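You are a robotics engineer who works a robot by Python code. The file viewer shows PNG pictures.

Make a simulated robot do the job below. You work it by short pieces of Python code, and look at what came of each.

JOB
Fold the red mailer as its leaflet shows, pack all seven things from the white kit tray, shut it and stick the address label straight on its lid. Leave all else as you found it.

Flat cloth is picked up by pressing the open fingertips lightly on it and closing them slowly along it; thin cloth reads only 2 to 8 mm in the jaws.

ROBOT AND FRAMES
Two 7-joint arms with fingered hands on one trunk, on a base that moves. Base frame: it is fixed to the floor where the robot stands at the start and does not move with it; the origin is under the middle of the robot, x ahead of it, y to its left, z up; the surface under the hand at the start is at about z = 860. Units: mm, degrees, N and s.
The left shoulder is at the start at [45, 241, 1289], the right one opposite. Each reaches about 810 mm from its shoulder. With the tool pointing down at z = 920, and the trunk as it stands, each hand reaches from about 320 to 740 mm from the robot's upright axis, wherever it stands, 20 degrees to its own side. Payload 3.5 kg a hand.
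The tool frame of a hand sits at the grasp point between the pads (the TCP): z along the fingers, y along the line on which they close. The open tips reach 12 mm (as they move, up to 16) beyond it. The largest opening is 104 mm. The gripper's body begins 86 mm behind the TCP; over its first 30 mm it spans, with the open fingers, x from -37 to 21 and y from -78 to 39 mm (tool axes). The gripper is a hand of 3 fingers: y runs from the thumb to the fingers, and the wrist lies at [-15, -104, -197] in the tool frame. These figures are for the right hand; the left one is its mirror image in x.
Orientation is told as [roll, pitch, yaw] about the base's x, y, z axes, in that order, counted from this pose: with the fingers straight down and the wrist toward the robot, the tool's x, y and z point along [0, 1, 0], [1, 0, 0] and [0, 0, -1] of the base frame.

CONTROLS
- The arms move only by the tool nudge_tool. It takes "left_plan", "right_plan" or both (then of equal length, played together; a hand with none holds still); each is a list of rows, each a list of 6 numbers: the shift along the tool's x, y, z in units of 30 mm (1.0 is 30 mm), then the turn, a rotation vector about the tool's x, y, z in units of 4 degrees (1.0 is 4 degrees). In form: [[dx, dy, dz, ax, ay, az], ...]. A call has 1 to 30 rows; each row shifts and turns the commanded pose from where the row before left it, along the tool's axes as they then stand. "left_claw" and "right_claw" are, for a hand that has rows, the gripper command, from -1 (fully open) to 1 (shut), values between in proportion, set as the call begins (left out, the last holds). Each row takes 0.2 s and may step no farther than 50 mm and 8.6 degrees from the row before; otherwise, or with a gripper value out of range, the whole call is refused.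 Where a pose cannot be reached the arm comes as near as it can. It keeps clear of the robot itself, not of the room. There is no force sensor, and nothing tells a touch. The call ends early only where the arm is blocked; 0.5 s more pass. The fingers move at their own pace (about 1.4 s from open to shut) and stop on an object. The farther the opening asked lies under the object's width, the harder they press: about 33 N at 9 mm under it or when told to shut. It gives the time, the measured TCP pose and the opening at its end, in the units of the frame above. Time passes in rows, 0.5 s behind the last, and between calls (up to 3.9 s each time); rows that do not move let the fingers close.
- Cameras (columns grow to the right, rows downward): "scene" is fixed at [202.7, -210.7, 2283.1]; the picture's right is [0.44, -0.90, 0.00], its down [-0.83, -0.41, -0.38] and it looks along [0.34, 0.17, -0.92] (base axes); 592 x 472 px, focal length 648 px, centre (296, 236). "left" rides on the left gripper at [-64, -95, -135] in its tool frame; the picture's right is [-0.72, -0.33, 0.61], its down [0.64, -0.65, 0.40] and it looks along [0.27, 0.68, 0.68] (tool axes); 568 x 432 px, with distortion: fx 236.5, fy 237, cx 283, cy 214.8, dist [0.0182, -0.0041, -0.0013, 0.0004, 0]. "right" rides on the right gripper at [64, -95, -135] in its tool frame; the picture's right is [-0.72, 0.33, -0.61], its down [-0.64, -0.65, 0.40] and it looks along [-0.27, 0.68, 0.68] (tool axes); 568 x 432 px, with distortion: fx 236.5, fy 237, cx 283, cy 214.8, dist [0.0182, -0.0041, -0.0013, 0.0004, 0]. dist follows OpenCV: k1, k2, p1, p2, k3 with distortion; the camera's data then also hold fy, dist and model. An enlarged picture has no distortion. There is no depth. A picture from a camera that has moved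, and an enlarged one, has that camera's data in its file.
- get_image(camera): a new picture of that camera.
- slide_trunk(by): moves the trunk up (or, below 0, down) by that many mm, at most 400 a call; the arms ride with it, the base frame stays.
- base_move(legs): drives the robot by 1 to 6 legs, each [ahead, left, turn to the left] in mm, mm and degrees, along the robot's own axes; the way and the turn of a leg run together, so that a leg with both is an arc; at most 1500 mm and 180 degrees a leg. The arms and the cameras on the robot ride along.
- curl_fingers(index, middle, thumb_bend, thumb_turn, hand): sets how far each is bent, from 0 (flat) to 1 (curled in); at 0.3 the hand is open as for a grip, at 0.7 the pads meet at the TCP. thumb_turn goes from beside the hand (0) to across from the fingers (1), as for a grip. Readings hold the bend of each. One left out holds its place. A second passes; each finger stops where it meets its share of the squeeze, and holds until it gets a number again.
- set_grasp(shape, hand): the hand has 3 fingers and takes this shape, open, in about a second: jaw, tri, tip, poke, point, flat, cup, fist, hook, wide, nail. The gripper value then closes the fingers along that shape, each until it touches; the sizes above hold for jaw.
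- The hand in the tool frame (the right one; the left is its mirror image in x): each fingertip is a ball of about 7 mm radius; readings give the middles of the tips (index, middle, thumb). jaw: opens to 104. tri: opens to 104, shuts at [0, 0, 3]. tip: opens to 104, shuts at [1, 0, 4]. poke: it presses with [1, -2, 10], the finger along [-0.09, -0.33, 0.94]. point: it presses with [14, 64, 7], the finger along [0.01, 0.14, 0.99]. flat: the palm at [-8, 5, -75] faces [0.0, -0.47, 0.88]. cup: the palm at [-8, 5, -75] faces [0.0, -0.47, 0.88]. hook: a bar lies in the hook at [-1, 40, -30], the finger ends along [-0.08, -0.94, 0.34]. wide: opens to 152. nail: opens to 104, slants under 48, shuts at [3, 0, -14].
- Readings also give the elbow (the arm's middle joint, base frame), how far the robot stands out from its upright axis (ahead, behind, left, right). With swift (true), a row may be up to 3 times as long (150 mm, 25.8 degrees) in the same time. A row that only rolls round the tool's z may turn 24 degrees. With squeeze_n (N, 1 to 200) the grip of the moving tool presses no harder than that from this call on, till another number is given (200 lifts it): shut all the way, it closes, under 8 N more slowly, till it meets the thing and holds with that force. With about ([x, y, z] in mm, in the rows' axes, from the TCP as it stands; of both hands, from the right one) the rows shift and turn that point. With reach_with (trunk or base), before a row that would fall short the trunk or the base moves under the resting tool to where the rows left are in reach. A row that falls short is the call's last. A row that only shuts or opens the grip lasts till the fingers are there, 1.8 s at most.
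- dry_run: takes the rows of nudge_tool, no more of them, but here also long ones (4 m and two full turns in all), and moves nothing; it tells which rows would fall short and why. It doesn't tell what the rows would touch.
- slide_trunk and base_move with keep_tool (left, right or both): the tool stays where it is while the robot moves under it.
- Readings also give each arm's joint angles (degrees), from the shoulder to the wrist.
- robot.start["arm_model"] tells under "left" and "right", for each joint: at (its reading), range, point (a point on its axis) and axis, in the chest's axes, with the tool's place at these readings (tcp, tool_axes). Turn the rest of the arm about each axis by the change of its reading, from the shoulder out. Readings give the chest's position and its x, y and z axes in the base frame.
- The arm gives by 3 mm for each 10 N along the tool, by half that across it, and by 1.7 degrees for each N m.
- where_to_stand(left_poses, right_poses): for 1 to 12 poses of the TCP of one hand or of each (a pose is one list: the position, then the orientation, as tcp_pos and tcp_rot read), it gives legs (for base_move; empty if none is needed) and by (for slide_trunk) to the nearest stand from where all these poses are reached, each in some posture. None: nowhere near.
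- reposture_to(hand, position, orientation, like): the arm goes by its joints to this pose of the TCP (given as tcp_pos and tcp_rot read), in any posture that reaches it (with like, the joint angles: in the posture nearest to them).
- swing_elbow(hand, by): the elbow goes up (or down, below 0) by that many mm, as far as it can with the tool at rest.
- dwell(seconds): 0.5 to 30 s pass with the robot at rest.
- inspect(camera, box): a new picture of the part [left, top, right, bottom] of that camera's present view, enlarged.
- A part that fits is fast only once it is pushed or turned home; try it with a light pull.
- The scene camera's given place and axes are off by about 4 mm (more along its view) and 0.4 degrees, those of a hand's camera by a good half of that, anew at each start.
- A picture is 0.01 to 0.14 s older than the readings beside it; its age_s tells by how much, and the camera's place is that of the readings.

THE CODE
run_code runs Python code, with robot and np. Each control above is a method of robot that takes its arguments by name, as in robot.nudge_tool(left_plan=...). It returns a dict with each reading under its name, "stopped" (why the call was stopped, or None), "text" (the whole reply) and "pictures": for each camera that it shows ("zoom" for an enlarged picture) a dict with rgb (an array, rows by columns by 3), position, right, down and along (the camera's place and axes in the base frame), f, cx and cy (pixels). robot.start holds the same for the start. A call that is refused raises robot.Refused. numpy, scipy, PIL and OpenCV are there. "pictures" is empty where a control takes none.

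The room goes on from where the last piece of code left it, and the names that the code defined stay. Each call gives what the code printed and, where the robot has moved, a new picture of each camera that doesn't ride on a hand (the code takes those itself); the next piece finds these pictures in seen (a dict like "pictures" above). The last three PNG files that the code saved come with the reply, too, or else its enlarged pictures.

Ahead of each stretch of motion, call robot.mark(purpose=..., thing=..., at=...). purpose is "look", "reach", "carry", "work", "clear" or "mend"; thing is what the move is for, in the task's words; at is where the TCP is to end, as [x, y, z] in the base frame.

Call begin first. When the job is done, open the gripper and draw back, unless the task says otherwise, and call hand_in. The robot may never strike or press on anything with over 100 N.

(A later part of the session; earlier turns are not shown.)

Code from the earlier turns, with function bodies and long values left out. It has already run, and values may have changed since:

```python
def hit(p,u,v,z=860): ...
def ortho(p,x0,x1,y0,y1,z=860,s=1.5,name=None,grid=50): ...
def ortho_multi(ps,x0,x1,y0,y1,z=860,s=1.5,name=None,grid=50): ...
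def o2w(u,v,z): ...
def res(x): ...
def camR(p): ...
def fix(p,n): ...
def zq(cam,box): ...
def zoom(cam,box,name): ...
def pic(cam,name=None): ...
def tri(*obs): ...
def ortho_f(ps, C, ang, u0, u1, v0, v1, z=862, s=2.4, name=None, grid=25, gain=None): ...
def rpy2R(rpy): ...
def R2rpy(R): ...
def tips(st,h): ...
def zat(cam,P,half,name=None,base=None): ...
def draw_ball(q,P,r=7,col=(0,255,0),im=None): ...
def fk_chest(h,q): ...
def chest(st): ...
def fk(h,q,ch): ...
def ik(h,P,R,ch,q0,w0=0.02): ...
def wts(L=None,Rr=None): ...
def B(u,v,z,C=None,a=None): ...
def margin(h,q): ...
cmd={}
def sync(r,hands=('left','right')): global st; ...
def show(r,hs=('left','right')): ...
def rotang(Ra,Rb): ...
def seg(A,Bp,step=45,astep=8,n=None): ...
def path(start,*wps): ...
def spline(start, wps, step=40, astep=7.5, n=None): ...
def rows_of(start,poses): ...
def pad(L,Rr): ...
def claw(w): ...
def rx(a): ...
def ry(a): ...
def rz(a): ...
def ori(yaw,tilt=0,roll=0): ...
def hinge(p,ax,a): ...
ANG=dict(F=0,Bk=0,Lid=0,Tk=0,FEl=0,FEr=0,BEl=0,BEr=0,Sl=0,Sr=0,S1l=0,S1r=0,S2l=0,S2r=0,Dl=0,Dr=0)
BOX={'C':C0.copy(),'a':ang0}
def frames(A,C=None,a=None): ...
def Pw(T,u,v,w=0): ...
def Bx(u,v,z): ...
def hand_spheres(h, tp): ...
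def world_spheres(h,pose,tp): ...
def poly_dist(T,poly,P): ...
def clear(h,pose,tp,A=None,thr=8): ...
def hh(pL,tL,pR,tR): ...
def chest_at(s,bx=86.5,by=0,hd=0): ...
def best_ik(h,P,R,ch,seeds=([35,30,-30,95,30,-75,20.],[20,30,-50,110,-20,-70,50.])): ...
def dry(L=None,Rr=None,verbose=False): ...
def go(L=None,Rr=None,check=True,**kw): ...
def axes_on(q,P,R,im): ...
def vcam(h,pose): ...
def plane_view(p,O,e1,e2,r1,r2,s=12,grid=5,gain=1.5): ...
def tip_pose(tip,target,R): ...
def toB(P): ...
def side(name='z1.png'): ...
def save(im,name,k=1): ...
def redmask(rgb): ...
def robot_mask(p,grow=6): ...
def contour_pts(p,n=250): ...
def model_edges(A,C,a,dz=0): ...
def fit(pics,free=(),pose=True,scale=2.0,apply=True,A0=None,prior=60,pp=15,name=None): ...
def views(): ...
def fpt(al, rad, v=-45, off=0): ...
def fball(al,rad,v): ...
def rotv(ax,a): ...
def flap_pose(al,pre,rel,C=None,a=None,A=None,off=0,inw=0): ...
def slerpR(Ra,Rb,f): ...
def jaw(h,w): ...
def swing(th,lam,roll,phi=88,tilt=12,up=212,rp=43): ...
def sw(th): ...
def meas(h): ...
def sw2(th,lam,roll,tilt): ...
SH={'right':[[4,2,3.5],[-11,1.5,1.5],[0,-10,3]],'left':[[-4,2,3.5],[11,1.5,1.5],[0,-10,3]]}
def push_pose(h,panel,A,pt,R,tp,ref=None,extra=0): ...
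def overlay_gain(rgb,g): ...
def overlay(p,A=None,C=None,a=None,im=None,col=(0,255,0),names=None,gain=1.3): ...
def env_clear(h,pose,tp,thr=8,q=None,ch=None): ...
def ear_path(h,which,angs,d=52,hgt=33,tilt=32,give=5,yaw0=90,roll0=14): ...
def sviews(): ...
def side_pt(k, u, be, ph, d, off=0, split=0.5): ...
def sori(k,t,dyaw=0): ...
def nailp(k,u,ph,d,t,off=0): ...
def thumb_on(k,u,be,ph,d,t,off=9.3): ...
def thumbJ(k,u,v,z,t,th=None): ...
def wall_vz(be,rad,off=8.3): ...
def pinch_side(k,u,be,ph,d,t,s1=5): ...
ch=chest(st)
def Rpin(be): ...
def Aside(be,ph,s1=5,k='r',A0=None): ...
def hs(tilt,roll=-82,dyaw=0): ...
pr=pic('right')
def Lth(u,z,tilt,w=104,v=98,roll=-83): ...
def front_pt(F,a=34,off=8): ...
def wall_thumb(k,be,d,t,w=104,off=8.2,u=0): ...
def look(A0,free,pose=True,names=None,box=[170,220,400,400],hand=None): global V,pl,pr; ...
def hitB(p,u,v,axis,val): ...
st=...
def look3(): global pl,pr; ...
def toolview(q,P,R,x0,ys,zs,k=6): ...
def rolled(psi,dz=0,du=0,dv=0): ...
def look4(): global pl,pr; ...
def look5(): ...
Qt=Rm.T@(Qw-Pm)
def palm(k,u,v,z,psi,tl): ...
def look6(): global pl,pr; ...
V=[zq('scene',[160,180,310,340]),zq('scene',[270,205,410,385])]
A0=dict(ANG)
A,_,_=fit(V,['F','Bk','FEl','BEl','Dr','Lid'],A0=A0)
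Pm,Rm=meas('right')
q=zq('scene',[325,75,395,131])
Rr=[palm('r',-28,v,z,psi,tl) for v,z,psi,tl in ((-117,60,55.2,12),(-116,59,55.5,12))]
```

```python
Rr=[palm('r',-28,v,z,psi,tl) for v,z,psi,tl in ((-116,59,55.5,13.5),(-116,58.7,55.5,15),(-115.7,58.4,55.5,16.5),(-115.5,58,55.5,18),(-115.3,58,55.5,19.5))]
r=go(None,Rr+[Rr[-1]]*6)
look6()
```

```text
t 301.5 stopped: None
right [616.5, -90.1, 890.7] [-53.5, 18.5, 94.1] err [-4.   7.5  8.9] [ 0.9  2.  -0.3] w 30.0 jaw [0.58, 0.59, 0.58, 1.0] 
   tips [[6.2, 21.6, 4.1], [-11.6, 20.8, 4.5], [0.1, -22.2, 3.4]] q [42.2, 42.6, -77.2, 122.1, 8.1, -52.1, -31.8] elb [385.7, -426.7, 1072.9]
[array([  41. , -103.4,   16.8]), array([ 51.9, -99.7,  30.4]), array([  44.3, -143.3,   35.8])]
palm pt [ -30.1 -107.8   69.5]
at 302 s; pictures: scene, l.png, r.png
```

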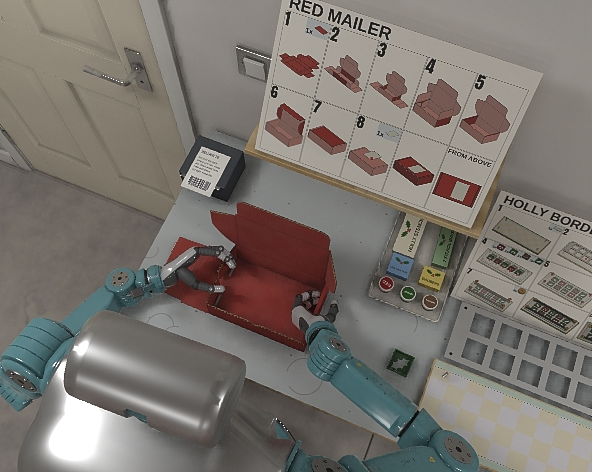

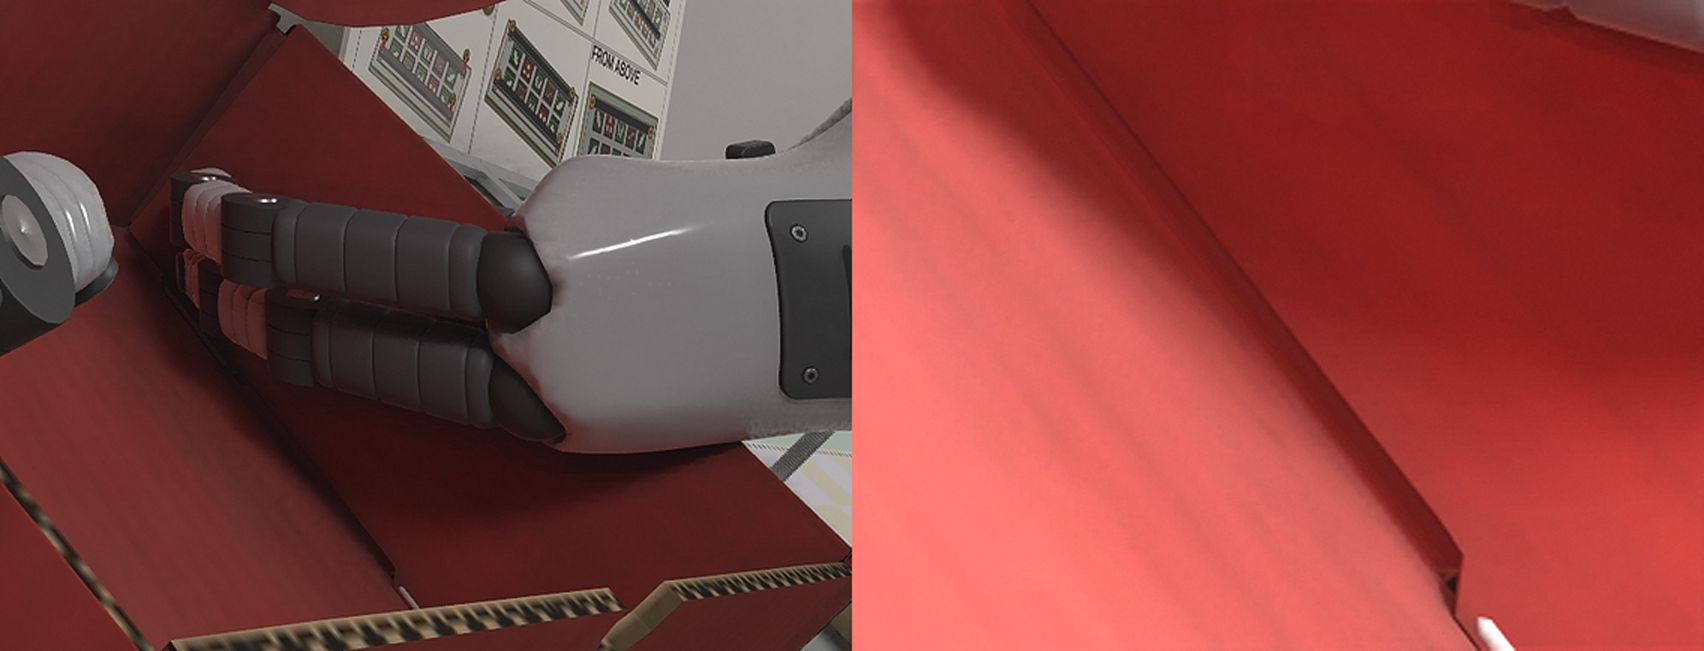

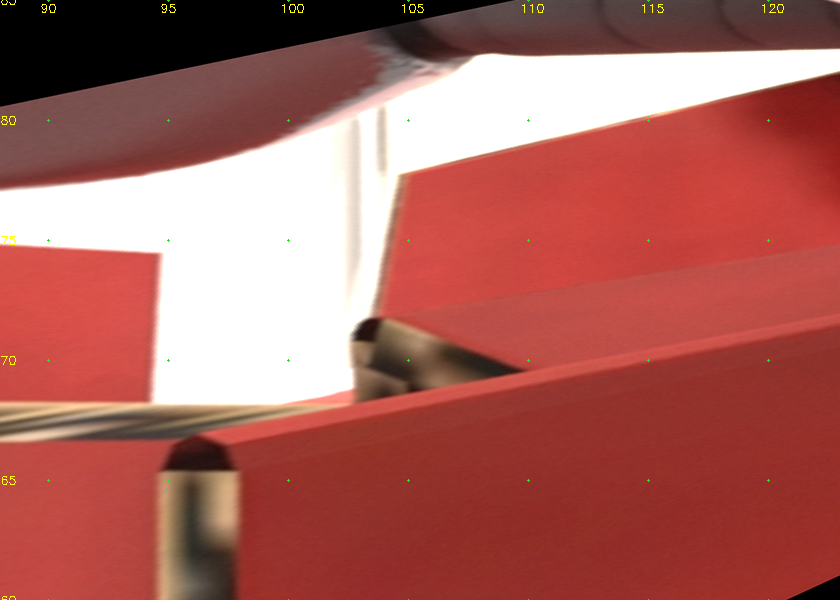

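```python
r=go(None,[cmd['right']]*10,rc=claw(18))
look6()
V=[zq('scene',[160,180,310,340]),zq('scene',[270,205,410,385])]
A0=dict(ANG); A0.update(Sr=90,S1r=70,S2r=110)
A,_,_=fit(V,['F','Bk','FEl','BEl','Dr','Lid'],A0=A0)
print([toB(t).round(1) for t in tips(st,'right')])
```

```text
t 304.5 stopped: None
right [617.8, -92.3, 889.3] [-53.9, 19.3, 93.8] err [-2.7  5.3  7.5] [ 0.1  1.5 -0.5] w 16.7 jaw [0.62, 0.64, 0.64, 1.0] 
   tips [[6.0, 17.0, 4.0], [-11.2, 15.0, 4.2], [0.7, -14.9, 3.2]] q [41.9, 42.5, -77.3, 121.9, 7.2, -52.5, -31.8] elb [380.4, -423.3, 1070.5]
[array([  42.4, -110.2,   16.9]), array([  52.7, -107.5,   30.5]), array([  44.9, -138.7,   31.9])]
palm pt [ -29.2 -109.3   67.4]
fit C [567.3  20.5] a 3.32 {'F': np.float64(90.6), 'Bk': np.float64(86.8), 'FEl': np.float64(72.7), 'BEl': np.float64(101.0), 'Dr': np.float64(57.0), 'Lid': np.float64(-0.5)} med 0.44 in 0.82
[array([  43.5, -101.9,   16.9]), array([ 53.7, -99.1,  30.5]), array([  46.2, -130.4,   31.9])]
at 305 s; pictures: scene, l.png, r.png
```

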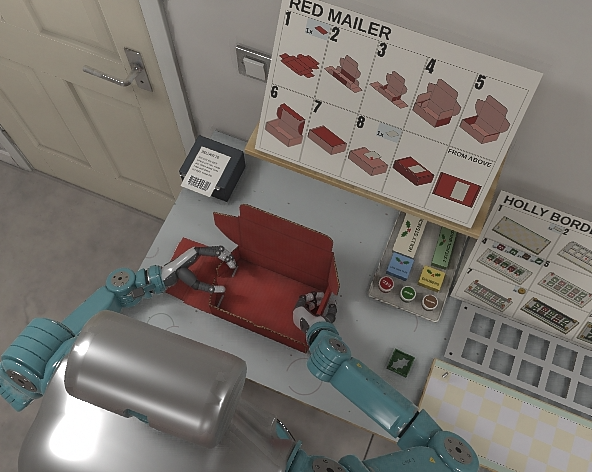

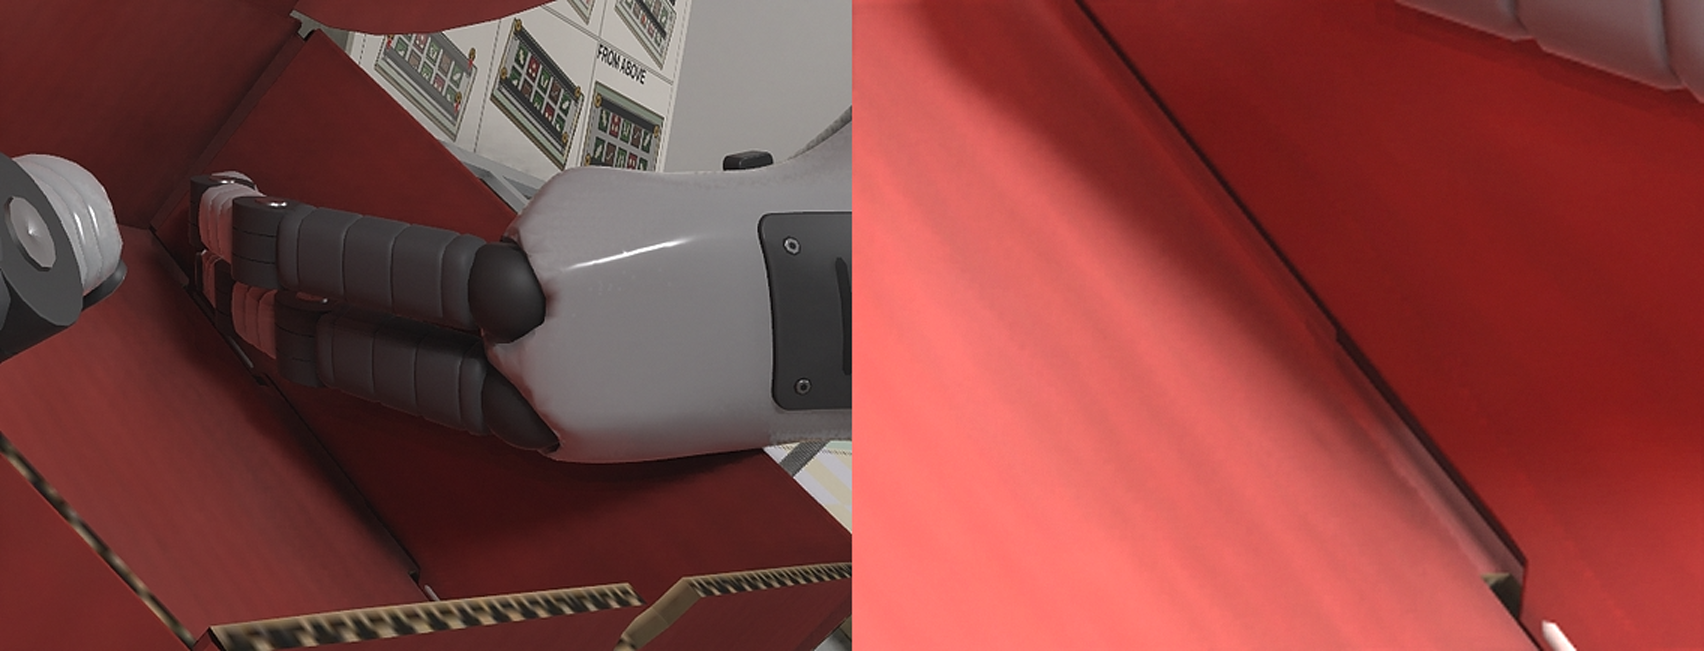

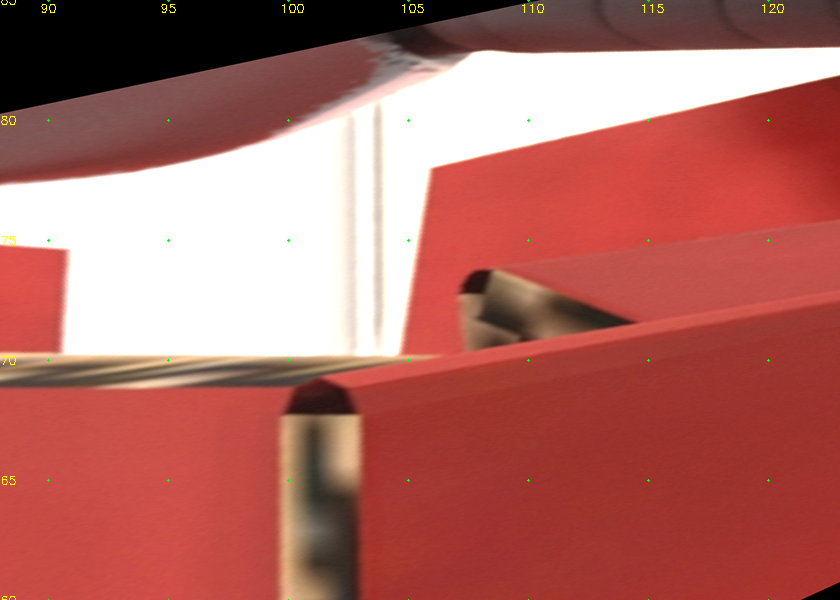

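```python
def clampR(u,v,z,psi,tl=0,k='r'):
    s=1 if k=='r' else -1
    R=rz(BOX['a'])@rx(-s*tl)@ry(-psi)@rz(-BOX['a'])@sori(k,0)
    return tip_pose([-2*s,0,3],Bx(u,v,z),R)
Pm,Rm=meas('right'); print(toB(Pm+Rm@Qt).round(1),toB(cmd['right'][0]+cmd['right'][1]@Qt).round(1))
pR1=clampR(-10,-103,27,32)
w1=palm('r',-28,-103,70,53.5,18); w2=palm('r',-32,-104,84,50,13)
Rr=[w1]+spline(w1,[w2,pR1],step=16,astep=5)
Aop=dict(ANG); Aop.update(Sr=90,S1r=45,S2r=113)
q=st['right_joint angles']
for p in Rr:
    q,e=best_ik('right',p[0],p[1],ch,seeds=(q,))
    print([toB(p[0]+p[1]@np.array(x)).round(0) for x in jaw('right',29)+[Qt]],q.round(0))
cL=np.array([3.5,2,2.5])
def pressL(u,v,z,t=20): return tip_pose(cL,Bx(u,v,z),sori('l',t))
pL1=pressL(18,-109,88)
q,e=best_ik('left',pL1[0],pL1[1],ch,seeds=(st['left_joint angles'],[42,30,-55,100,68,-66,-35]))
print(q.round(0),e,hh(pL1,SH['left'],pR1,jaw('right',29)),hh(pressL(18,-109,74),SH['left'],pR1,jaw('right',29)),clear('left',pressL(18,-109,74),SH['left'],Aop,thr=12))
```

```text
[ -28.1 -101.6   67.4] [ -26.9 -107.6   58. ]
[array([ 43., -99.,  18.]), array([ 53., -94.,  31.]), array([  46., -138.,   36.]), array([ -28., -103.,   70.])] [ 42.  43. -77. 122.   8. -52. -31.]
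[array([ 38., -97.,  27.]), array([ 49., -93.,  40.]), array([  41., -137.,   43.]), array([ -31., -104.,   82.])] [ 42.  45. -75. 124.  12. -50. -29.]
[array([ 31., -94.,  29.]), array([ 42., -92.,  41.]), array([  34., -136.,   42.]), array([ -35., -104.,   88.])] [ 43.  46. -75. 125.  17. -49. -28.]
[array([ 22., -92.,  29.]), array([ 34., -90.,  41.]), array([  26., -134.,   40.]), array([ -40., -104.,   92.])] [ 43.  47. -74. 125.  21. -48. -27.]
[array([ 11., -89.,  29.]), array([ 24., -88.,  40.]), array([  15., -131.,   37.]), array([ -47., -103.,   95.])] [ 43.  48. -74. 126.  26. -46. -26.]
[array([ -2., -85.,  27.]), array([ 12., -85.,  36.]), array([   3., -128.,   33.]), array([ -55., -103.,   95.])] [ 43.  49. -74. 126.  30. -45. -25.]
[array([-16., -81.,  22.]), array([ -2., -81.,  31.]), array([ -12., -124.,   26.]), array([ -65., -102.,   93.])] [ 42.  50. -74. 126.  33. -43. -25.]
[ 43.  15. -53.  97.  70. -58. -34.] 0.001377289893920232 (25, 'thumb', 'palm') (26, 'thumb', 'palm') BEr-tipI:8.7 BEr-tipM:5.1 Dr-finger:-1.2 Sr-finger:9.0 Sr-tipI:-0.6 Sr-tipM:1.2 Sr-tipT:10.3 S1r-finger:7.5 S1r-tipI:-5.0 S1r-tipM:-4.7 S1r-tipT:6.7 S2r-finger:7.5 S2r-tipI:-6.8 S2r-tipM:-5.1 S2r-tipT:2.5
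at 305 s; pictures: none, as the robot has not moved
```

```python
robot.mark(purpose='mend',thing='right inner panel of the red mailer',at=[float(x) for x in pR1[0].round()])
r=go(None,Rr,rc=claw(29))
def xsec(name='r.png',r1=(92,127),r2=(60,85)):
    q=zat('right',Bx(-72,-113,72),40)
    im=plane_view(q,Bx(-71.5,0,0),-rz(BOX['a'])[:,1],np.array([0,0,1.]),r1,r2,s=24,gain=1.6); save(im,name); return im
xsec(); pl=pic('left'); a=zat('left',Bx(0,-110,45),70,base=pl); save(a['rgb'],'l.png',2)
V=[zq('scene',[160,180,310,340]),zq('scene',[270,205,410,385])]
A,_,_=fit(V,['F','Bk','FEl','BEl','Dr','Lid'],A0=Aop)
save(overlay(zq('scene',[250,250,390,362]),A,names=['Sr','S1r','S2r','F']),'s.png',2)
print([toB(t).round(1) for t in tips(st,'right')])
```

```text
t 306.4 stopped: None
right [559.2, -83.4, 889.6] [-31.9, 0.0, 93.1] err [-0.8 -0.3  1.1] [-0.   0.1 -0.2] w 30.2 jaw [0.57, 0.58, 0.59, 1.0] 
   tips [[7.3, 23.9, 4.0], [-11.2, 21.7, 3.7], [0.5, -22.0, 3.5]] q [41.8, 49.4, -73.8, 126.3, 32.6, -43.2, -24.4] elb [369.8, -454.1, 1091.5]
fit C [565.6  19.3] a 2.46 {'F': np.float64(90.6), 'Bk': np.float64(87.0), 'FEl': np.float64(72.5), 'BEl': np.float64(101.4), 'Dr': np.float64(57.1), 'Lid': np.float64(-0.6)} med 0.46 in 0.82
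[array([-15.2, -78.4,  22.3]), array([  0.4, -80.5,  32.4]), array([  -9.2, -124.3,   26.4])]
at 307 s; pictures: scene, r.png, l.png, s.png
```

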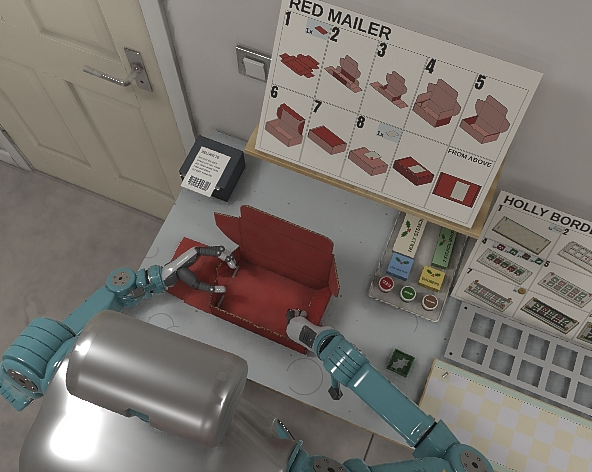

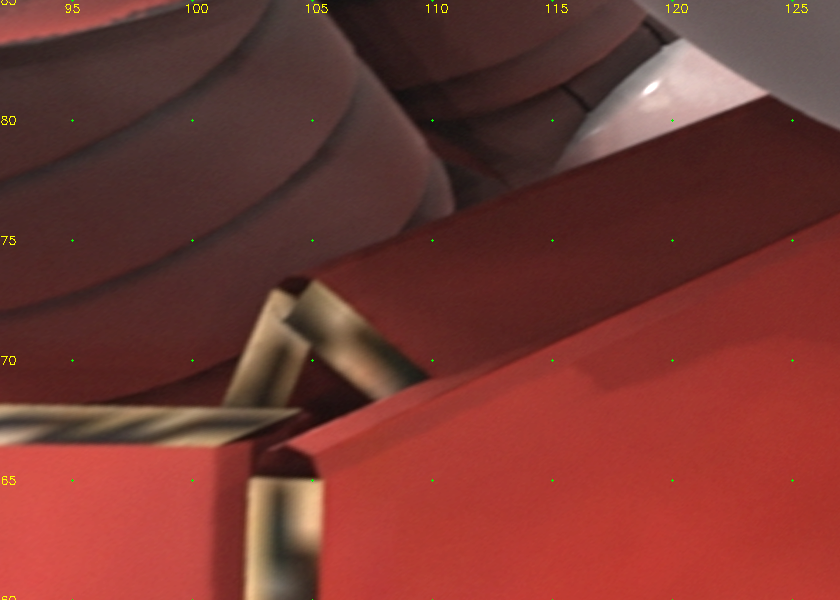

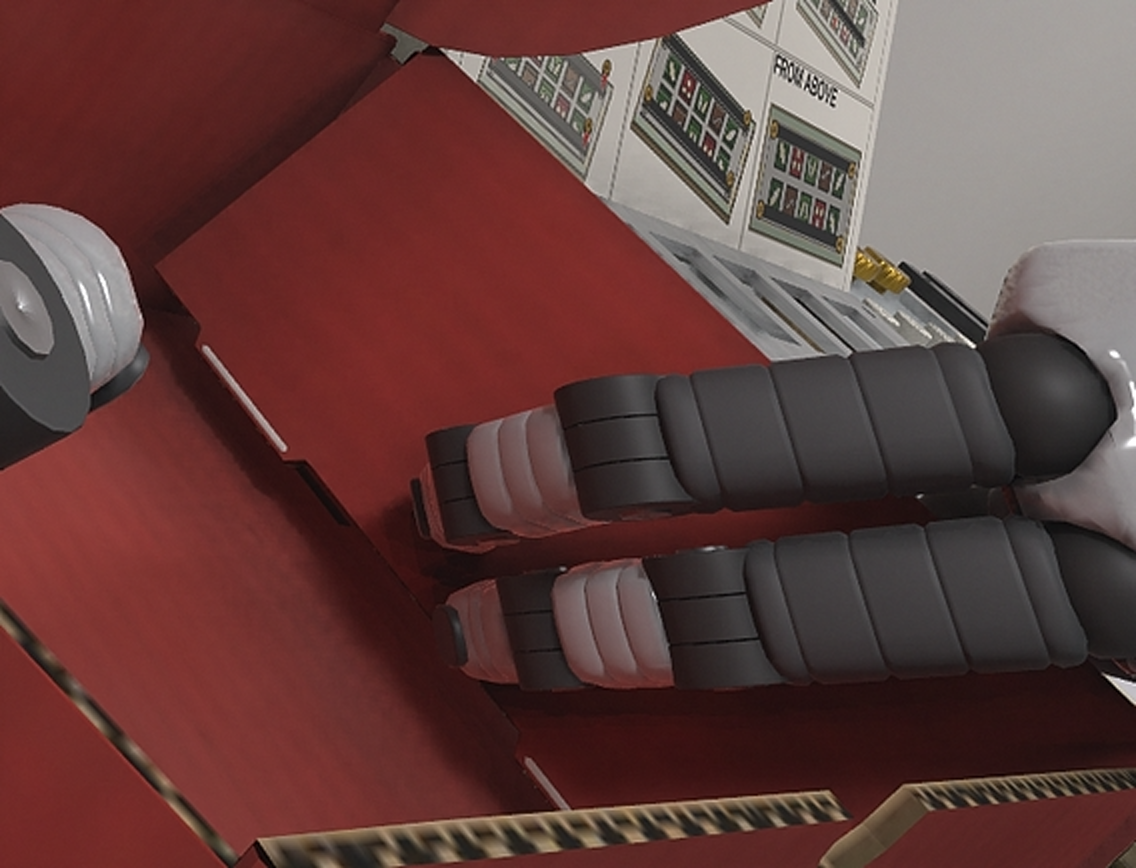

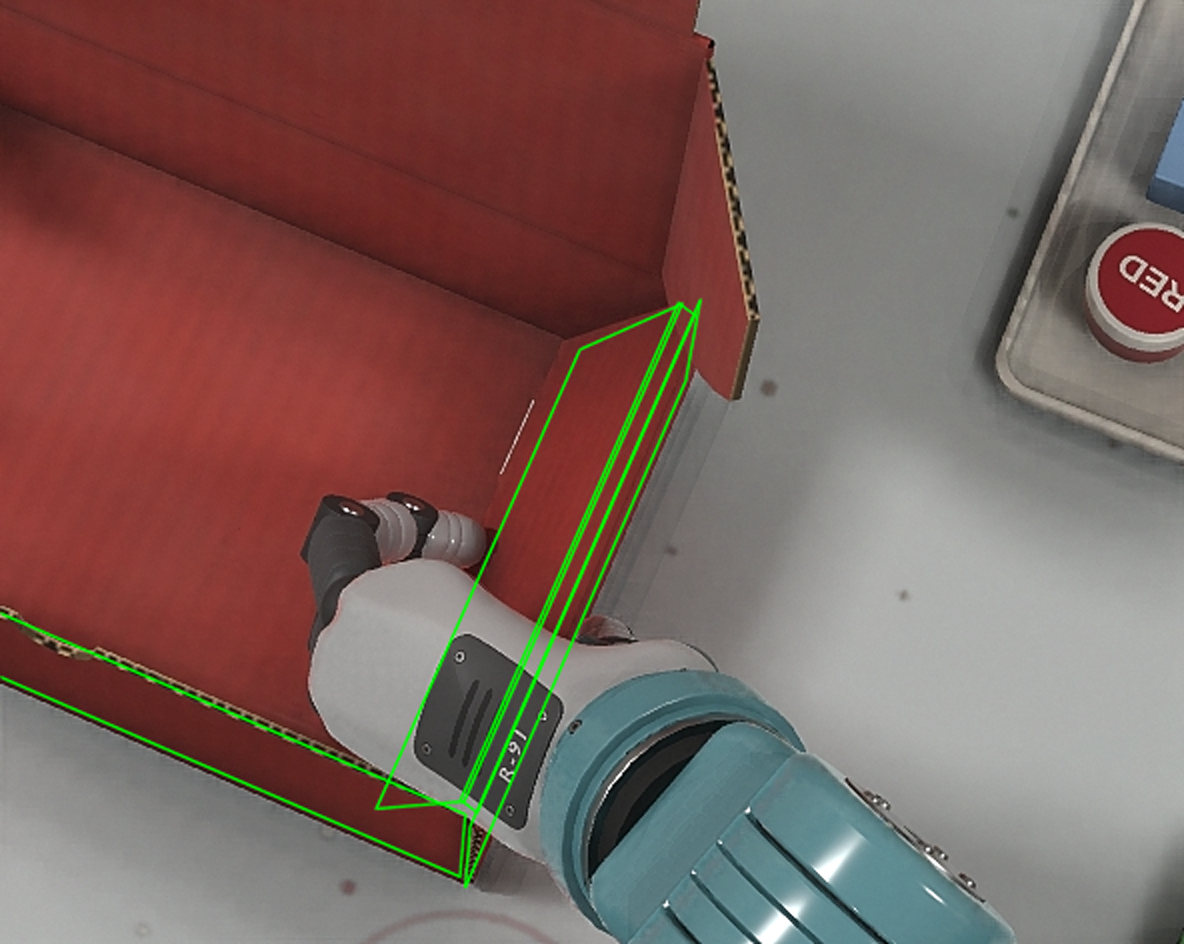

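```python
pL1=pressL(20,-109.5,90)
P0,R0l=cmd['left']
w0=(P0+np.array([2,0,16.]),R0l)
w1=(P0+np.array([4,-8,42.]),slerpR(R0l,pL1[1],0.12)); w2=(Bx(0,10,135),slerpR(R0l,pL1[1],0.6)); w3=(Bx(12,-85,112),slerpR(R0l,pL1[1],0.95))
L=spline(w0,[w1,w2,w3,pL1],step=32)
q=st['left_joint angles']; pRm=meas('right')
for p in L:
    q,e=best_ik('left',p[0],p[1],ch,seeds=(q,))
    print(toB(p[0]).round(0),q.round(0),clear('left',p,jaw('left',20),thr=10),hh(p,SH['left'],pRm,st['right_fingertips']))
robot.mark(purpose='reach',thing='top fold of the right side wall',at=[float(x) for x in pL1[0].round()])
```

```text
[ -0. 103. 105.] [ -9.  31. -11. 108. 125. -36. -27.]  (140, 'tipT', 'finger')
[  1.  97. 115.] [ -6.  34. -12. 109. 122. -37. -27.]  (137, 'tipT', 'finger')
[  1.  87. 121.] [ -2.  35. -14. 109. 119. -39. -28.]  (130, 'tipI', 'finger')
[  1.  75. 125.] [  2.  36. -17. 110. 116. -40. -28.]  (121, 'tipI', 'finger')
[  0.  62. 129.] [  6.  37. -20. 111. 112. -41. -28.]  (110, 'tipI', 'finger')
[  0.  46. 132.] [ 11.  37. -24. 111. 107. -43. -28.]  (97, 'tipI', 'finger')
[ -0.  30. 134.] [ 16.  36. -28. 112. 102. -44. -27.]  (85, 'tipI', 'finger')
[ -0.  14. 135.] [ 21.  35. -31. 112.  97. -46. -26.]  (72, 'tipI', 'finger')
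[  1.  -3. 134.] [ 25.  33. -35. 111.  92. -49. -26.]  (60, 'tipI', 'finger')
[  2. -22. 132.] [ 30.  31. -39. 110.  87. -51. -26.]  (47, 'tipI', 'finger')
[  5. -42. 127.] [ 35.  27. -43. 108.  82. -54. -27.]  (34, 'tipI', 'palm')
[  8. -63. 120.] [ 39.  24. -47. 105.  78. -56. -29.]  (23, 'tipI', 'palm')
[ 12. -84. 112.] [ 43.  20. -51. 102.  74. -58. -31.] Dr-finger:8.9 (19, 'tipI', 'palm')
[  17. -107.   92.] [ 44.  15. -54.  97.  71. -58. -35.] Dr-finger:-9.3 (25, 'thumb', 'palm')
at 307 s; pictures: none, as the robot has not moved
```

```python
pL1=pressL(12,-109.5,88)
w3=(Bx(8,-82,114),slerpR(R0l,pL1[1],0.95))
L=spline(w0,[w1,w2,w3,pL1],step=32)
print([ (clear('left',p,SH['left'],thr=6),hh(p,SH['left'],pRm,st['right_fingertips'])[0]) for p in L[-4:]])
robot.mark(purpose='reach',thing='top fold of the right side wall',at=[float(x) for x in pL1[0].round()])
r=go([w0]+L[:1],None,quiet=True)
r=go(L[1:],None,lc=1,squeeze_n=200)
xsec(); pl=pic('left'); a=zat('left',Bx(0,-108,60),90,base=pl); save(a['rgb'],'l.png',2)
V=[zq('scene',[160,180,310,340]),zq('scene',[270,205,410,385])]
A0=dict(ANG); A0.update(F=85,Bk=83,FEl=90,BEl=92,S1r=49,S2r=104)
A,_,_=fit(V,['F','Bk','FEl','BEl','Dr','Lid'],A0=A0)
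save(overlay(zq('scene',[180,200,400,376]),A),'s.png',2)
for h in ('left','right'): print([toB(t).round(1) for t in tips(st,h)])
```

```text
[('', 33), ('', 22), ('', 15), ('Dr-finger:-0.1 S1r-tipI:4.2 S2r-tipI:4.2', 17)]
t 310.5 stopped: None
left [579.3, -86.8, 951.8] [-0.1, -20.0, -87.5] err [0.6 0.3 2.1] [-0.   0.1  0. ] w 0.1 jaw [0.7, 0.72, 0.7, 1.0] 
   tips [[-5.2, 4.9, 4.3], [11.8, 0.2, 2.3], [1.7, 3.0, 0.4]] q [44.5, 16.5, -55.8, 98.9, 70.8, -56.4, -32.5] elb [429.2, 302.7, 1040.0]
fit C [565.6  19.8] a 2.48 {'F': np.float64(83.6), 'Bk': np.float64(83.7), 'FEl': np.float64(73.4), 'BEl': np.float64(121.4), 'Dr': np.float64(56.7), 'Lid': np.float64(1.0)} med 0.45 in 0.83
[array([   3.8, -113.2,   89.4]), array([  20.8, -108.1,   89.7]), array([  10.7, -110.1,   92.4])]
[array([-14.9, -80.6,  21.6]), array([  0.4, -80.8,  32.2]), array([  -9.1, -124.6,   26.2])]
at 311 s; pictures: scene, r.png, l.png, s.png
```

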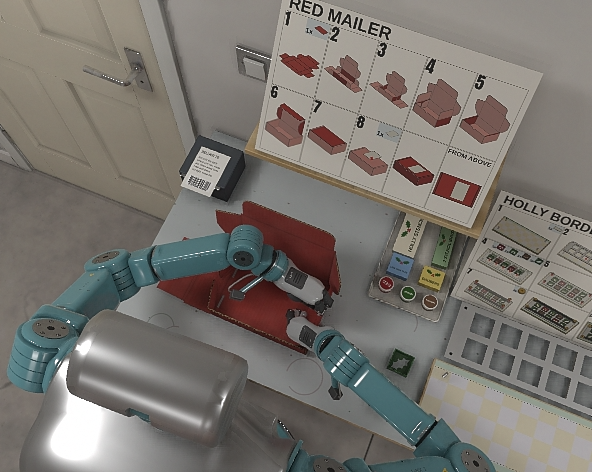

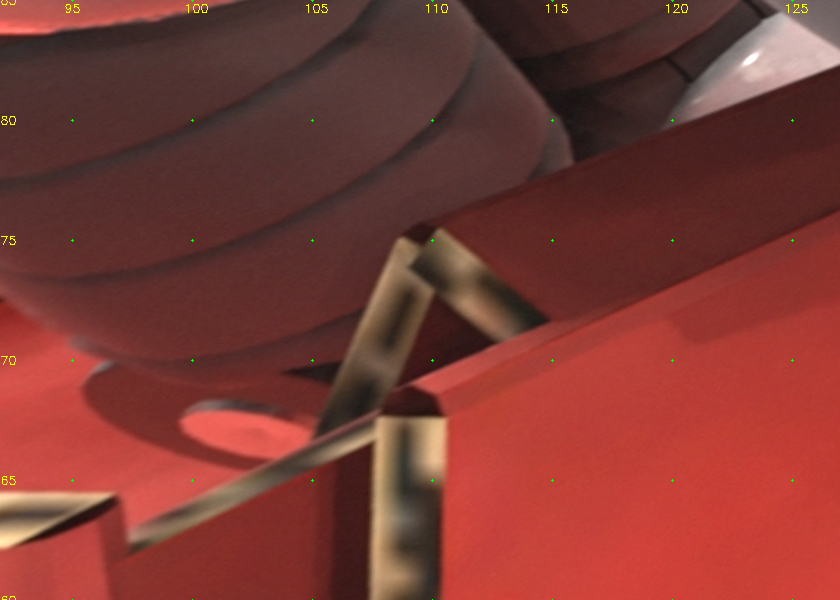

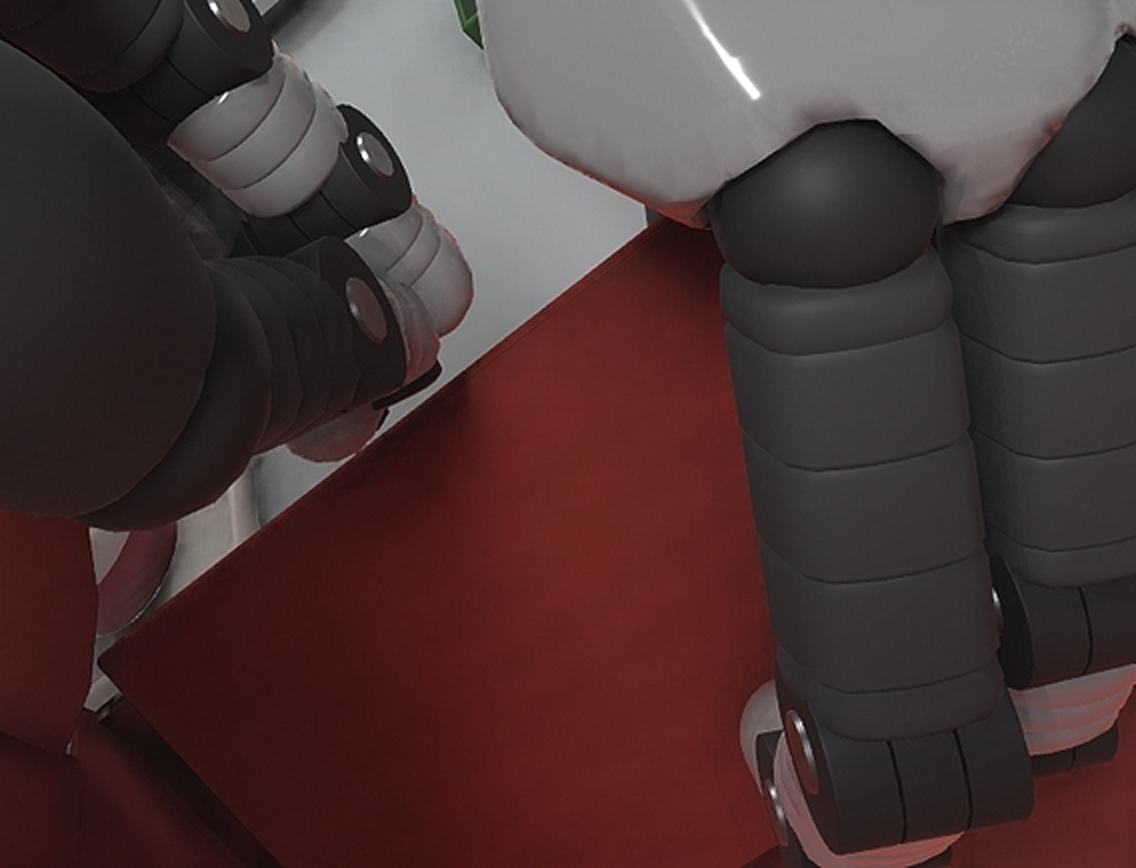

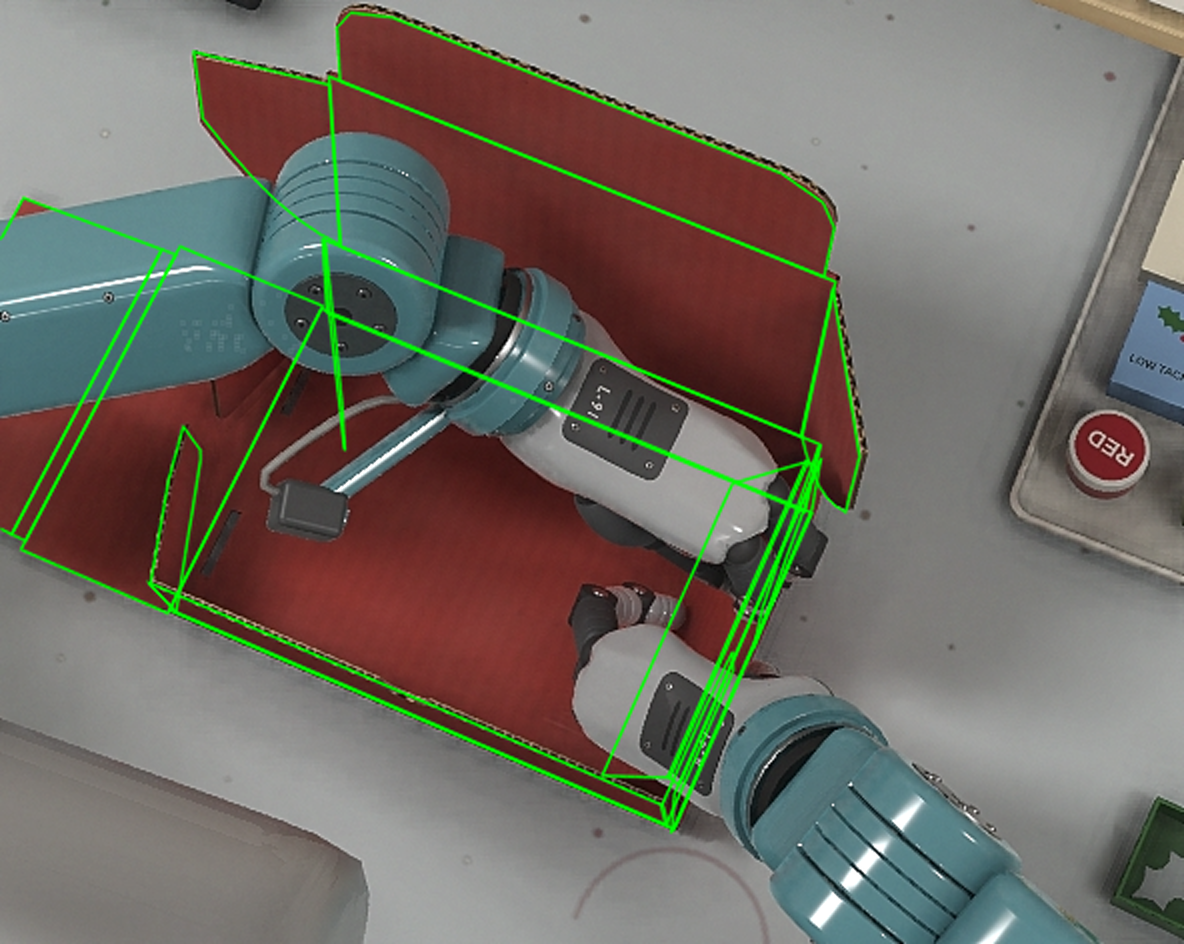

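```python
def pressL(u,v,z,t=20,dy=-6): return tip_pose(cL,Bx(u,v,z),sori('l',t,dy))
L=[pressL(12,-108.5,83,dy=-5)]+[pressL(12,-108.3,z) for z in (78,74,70,66,63,63,63)]
robot.mark(purpose='work',thing='top fold of the right side wall',at=[float(x) for x in L[-1][0].round()])
r=go(L,None)
def look7():
    global pl
    xsec(); pl=pic('left'); a=zat('left',Bx(10,-105,50),90,base=pl); save(a['rgb'],'l.png',2)
    for h in ('left','right'): print([toB(t).round(1) for t in tips(st,h)])
look7()
```

```text
t 313.5 stopped: None
left [579.2, -87.7, 939.7] [0.2, -21.5, -93.5] err [ 0.2 -2.8 15. ] [-1.5 -0.1  0.1] w 0.1 jaw [0.65, 0.72, 0.7, 1.0] 
   tips [[-6.5, 10.0, 5.5], [11.1, 0.3, 1.6], [-0.1, 8.1, -1.3]] q [45.0, 15.3, -55.6, 92.6, 79.4, -57.5, -44.8] elb [431.0, 297.4, 1041.7]
[array([   1.3, -118.6,   78.2]), array([  19.9, -110. ,   78.4]), array([   8.1, -115. ,   83.9])]
[array([-15.4, -78.6,  22.2]), array([ -0.9, -79.3,  32. ]), array([ -10.7, -125. ,   26.7])]
at 313 s; pictures: scene, r.png, l.png
```

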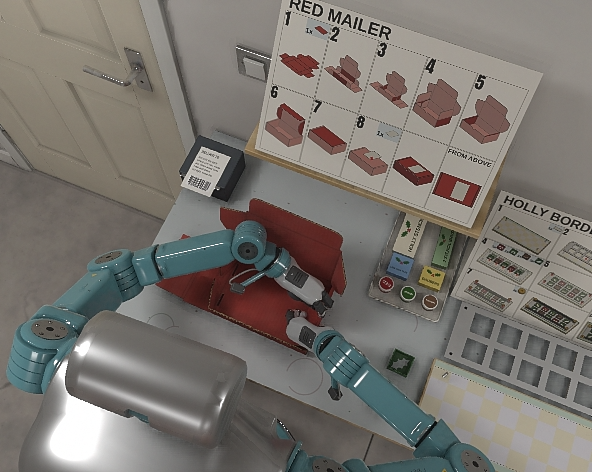

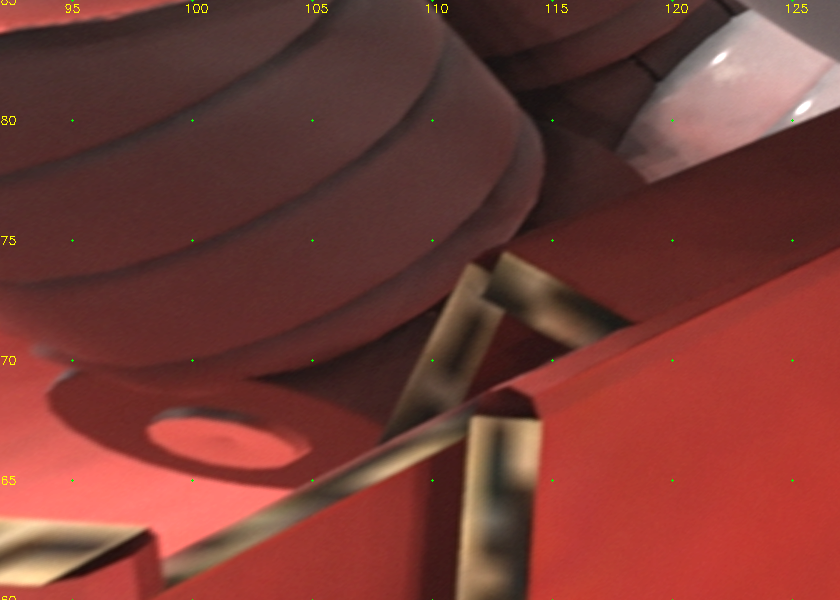

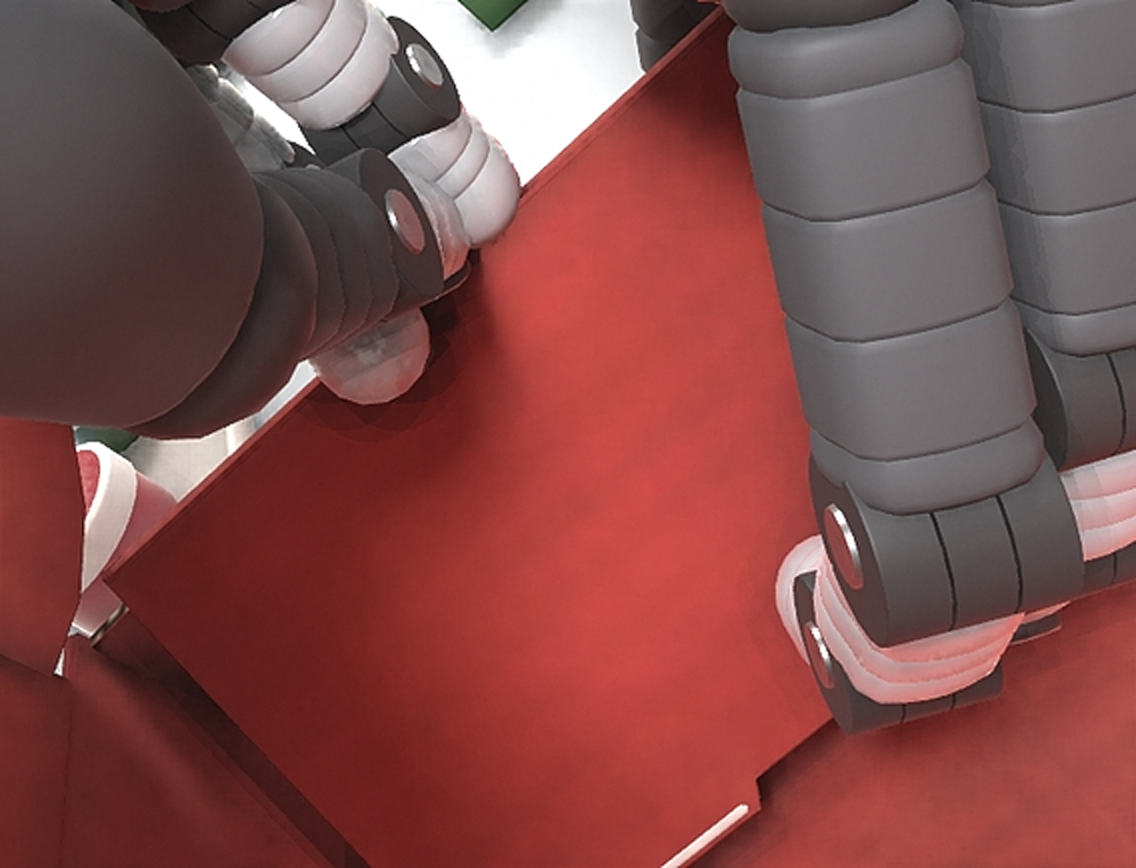

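```python
cL=np.array([2.5,11,4.0])
L=[(cmd['left'][0]+np.array([0,0,12.]),cmd['left'][1]),pressL(12,-111,86,dy=-3),pressL(12,-108.5,86,dy=0),pressL(12,-108.5,84,dy=0)]
r=go(L[:1],None,quiet=True)
r=go(L[1:],None,lc=claw(8))
look7()
```

```text
t 315.4 stopped: None
left [580.6, -76.8, 944.3] [-0.2, -20.0, -87.5] err [ 1.3 -0.3  0.3] [-0.   0.2 -0. ] w 8.8 jaw [0.67, 0.67, 0.67, 1.0] 
   tips [[-6.4, 11.0, 4.4], [10.6, 11.0, 3.8], [-0.5, -12.4, 2.3]] q [44.5, 18.5, -56.5, 98.9, 72.8, -55.1, -34.1] elb [428.6, 315.8, 1044.5]
[array([   4.4, -109. ,   83.9]), array([  21.4, -108.8,   84.5]), array([ 10.3, -86.3,  77.9])]
[array([-13.9, -79.3,  23.3]), array([  0.3, -80. ,  31.8]), array([  -8. , -124. ,   26.4])]
at 315 s; pictures: scene, r.png, l.png
```

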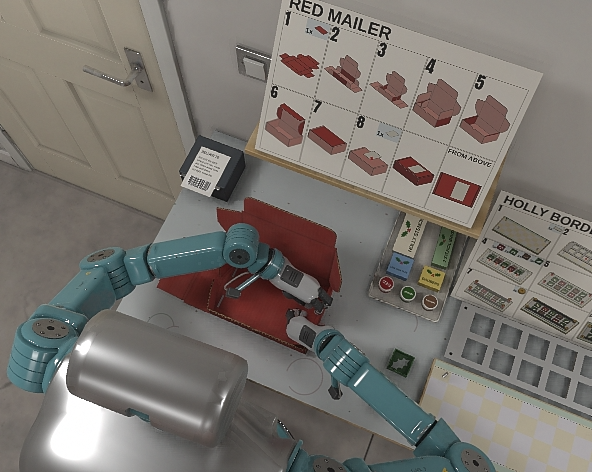

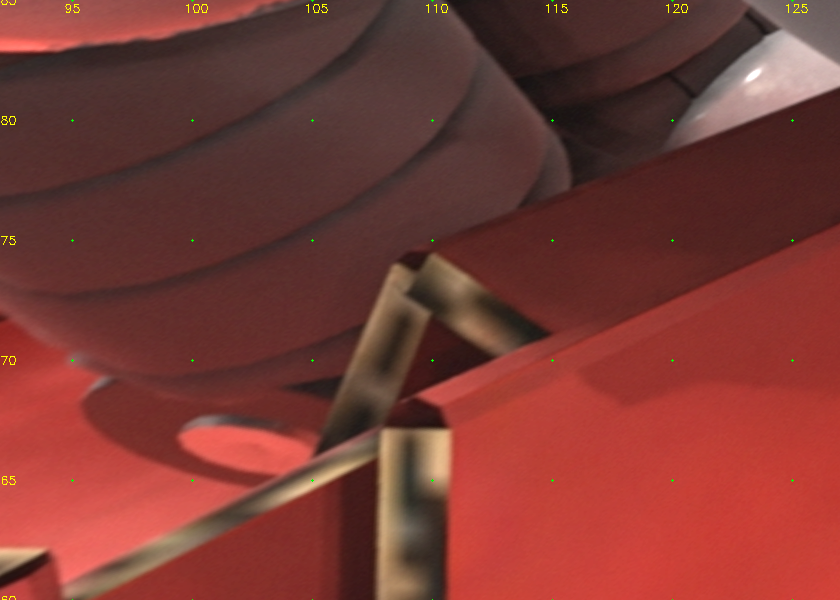

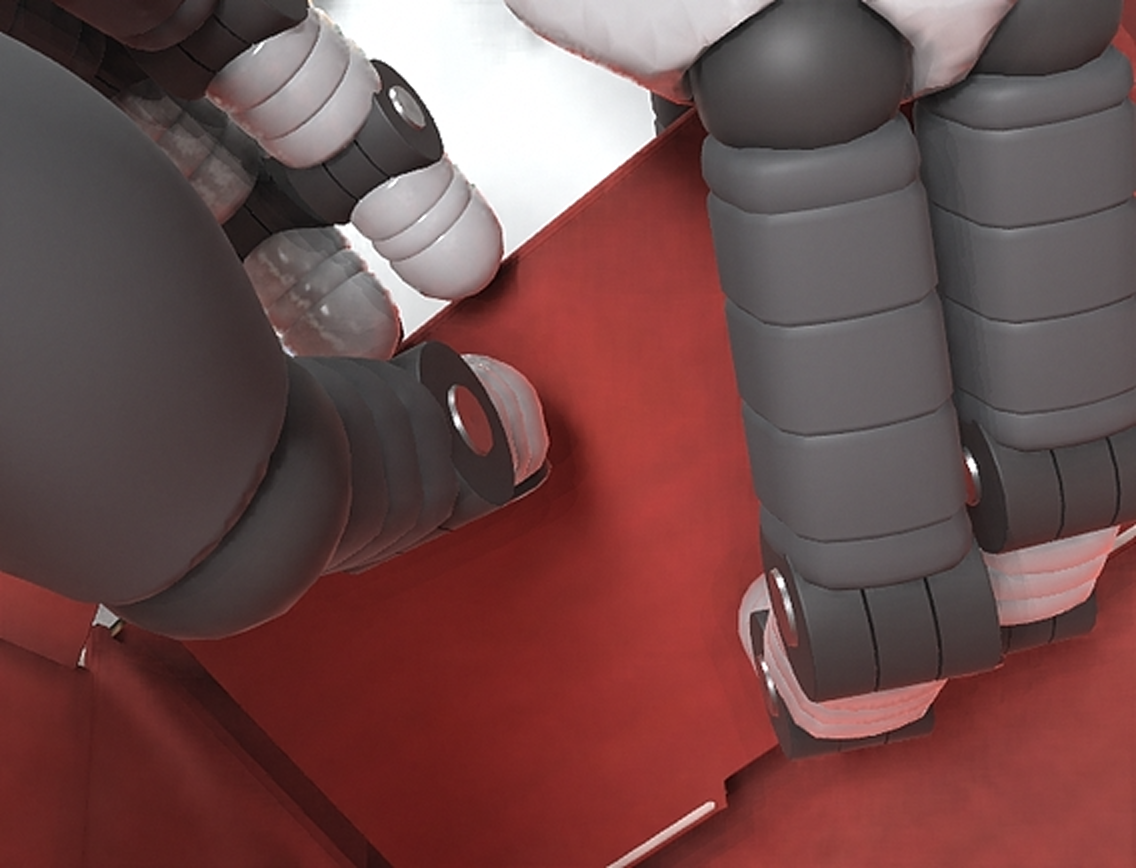

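```python
L=[pressL(11,v,z,dy=0) for v,z in ((-108.3,80),(-107.6,76),(-106.8,72),(-106,68),(-105.3,64),(-104.6,61),(-104.6,61),(-104.6,61))]
pR2=(cmd['right'][0]+rz(BOX['a'])@np.array([0,2.5,0]),cmd['right'][1])
r=go(L,[cmd['right'],cmd['right']]+seg(cmd['right'],pR2,n=2),rc=claw(26))
look7()
```

```text
t 317.5 stopped: None
left [578.7, -75.5, 939.2] [0.7, -22.0, -87.9] err [ 0.6 -2.9 18.2] [-2.  -0.7 -0.1] w 9.8 jaw [0.67, 0.69, 0.66, 1.0] 
   tips [[-5.6, 11.6, 3.5], [11.5, 10.0, 3.1], [-0.5, -12.4, 2.3]] q [42.8, 19.1, -56.1, 98.5, 74.0, -52.9, -37.4] elb [422.9, 320.3, 1037.6]
right [558.5, -79.3, 889.3] [-32.0, 0.1, 93.2] err [-1.4  1.3  0.8] [-0.1 -0.  -0.1] w 24.9 jaw [0.6, 0.62, 0.61, 1.0] 
   tips [[5.6, 21.2, 2.8], [-10.6, 18.2, 4.1], [-1.3, -21.6, 3.1]] q [42.9, 49.2, -75.0, 126.2, 32.0, -43.1, -23.4] elb [373.8, -450.5, 1093.8]
[array([   3.3, -107.8,   80.2]), array([  20.4, -106.2,   80.2]), array([  8.5, -85.1,  72.4])]
[array([-15. , -77.6,  23.9]), array([ -0.5, -80.4,  31.4]), array([  -8.4, -120.3,   27.4])]
at 318 s; pictures: scene, r.png, l.png
```

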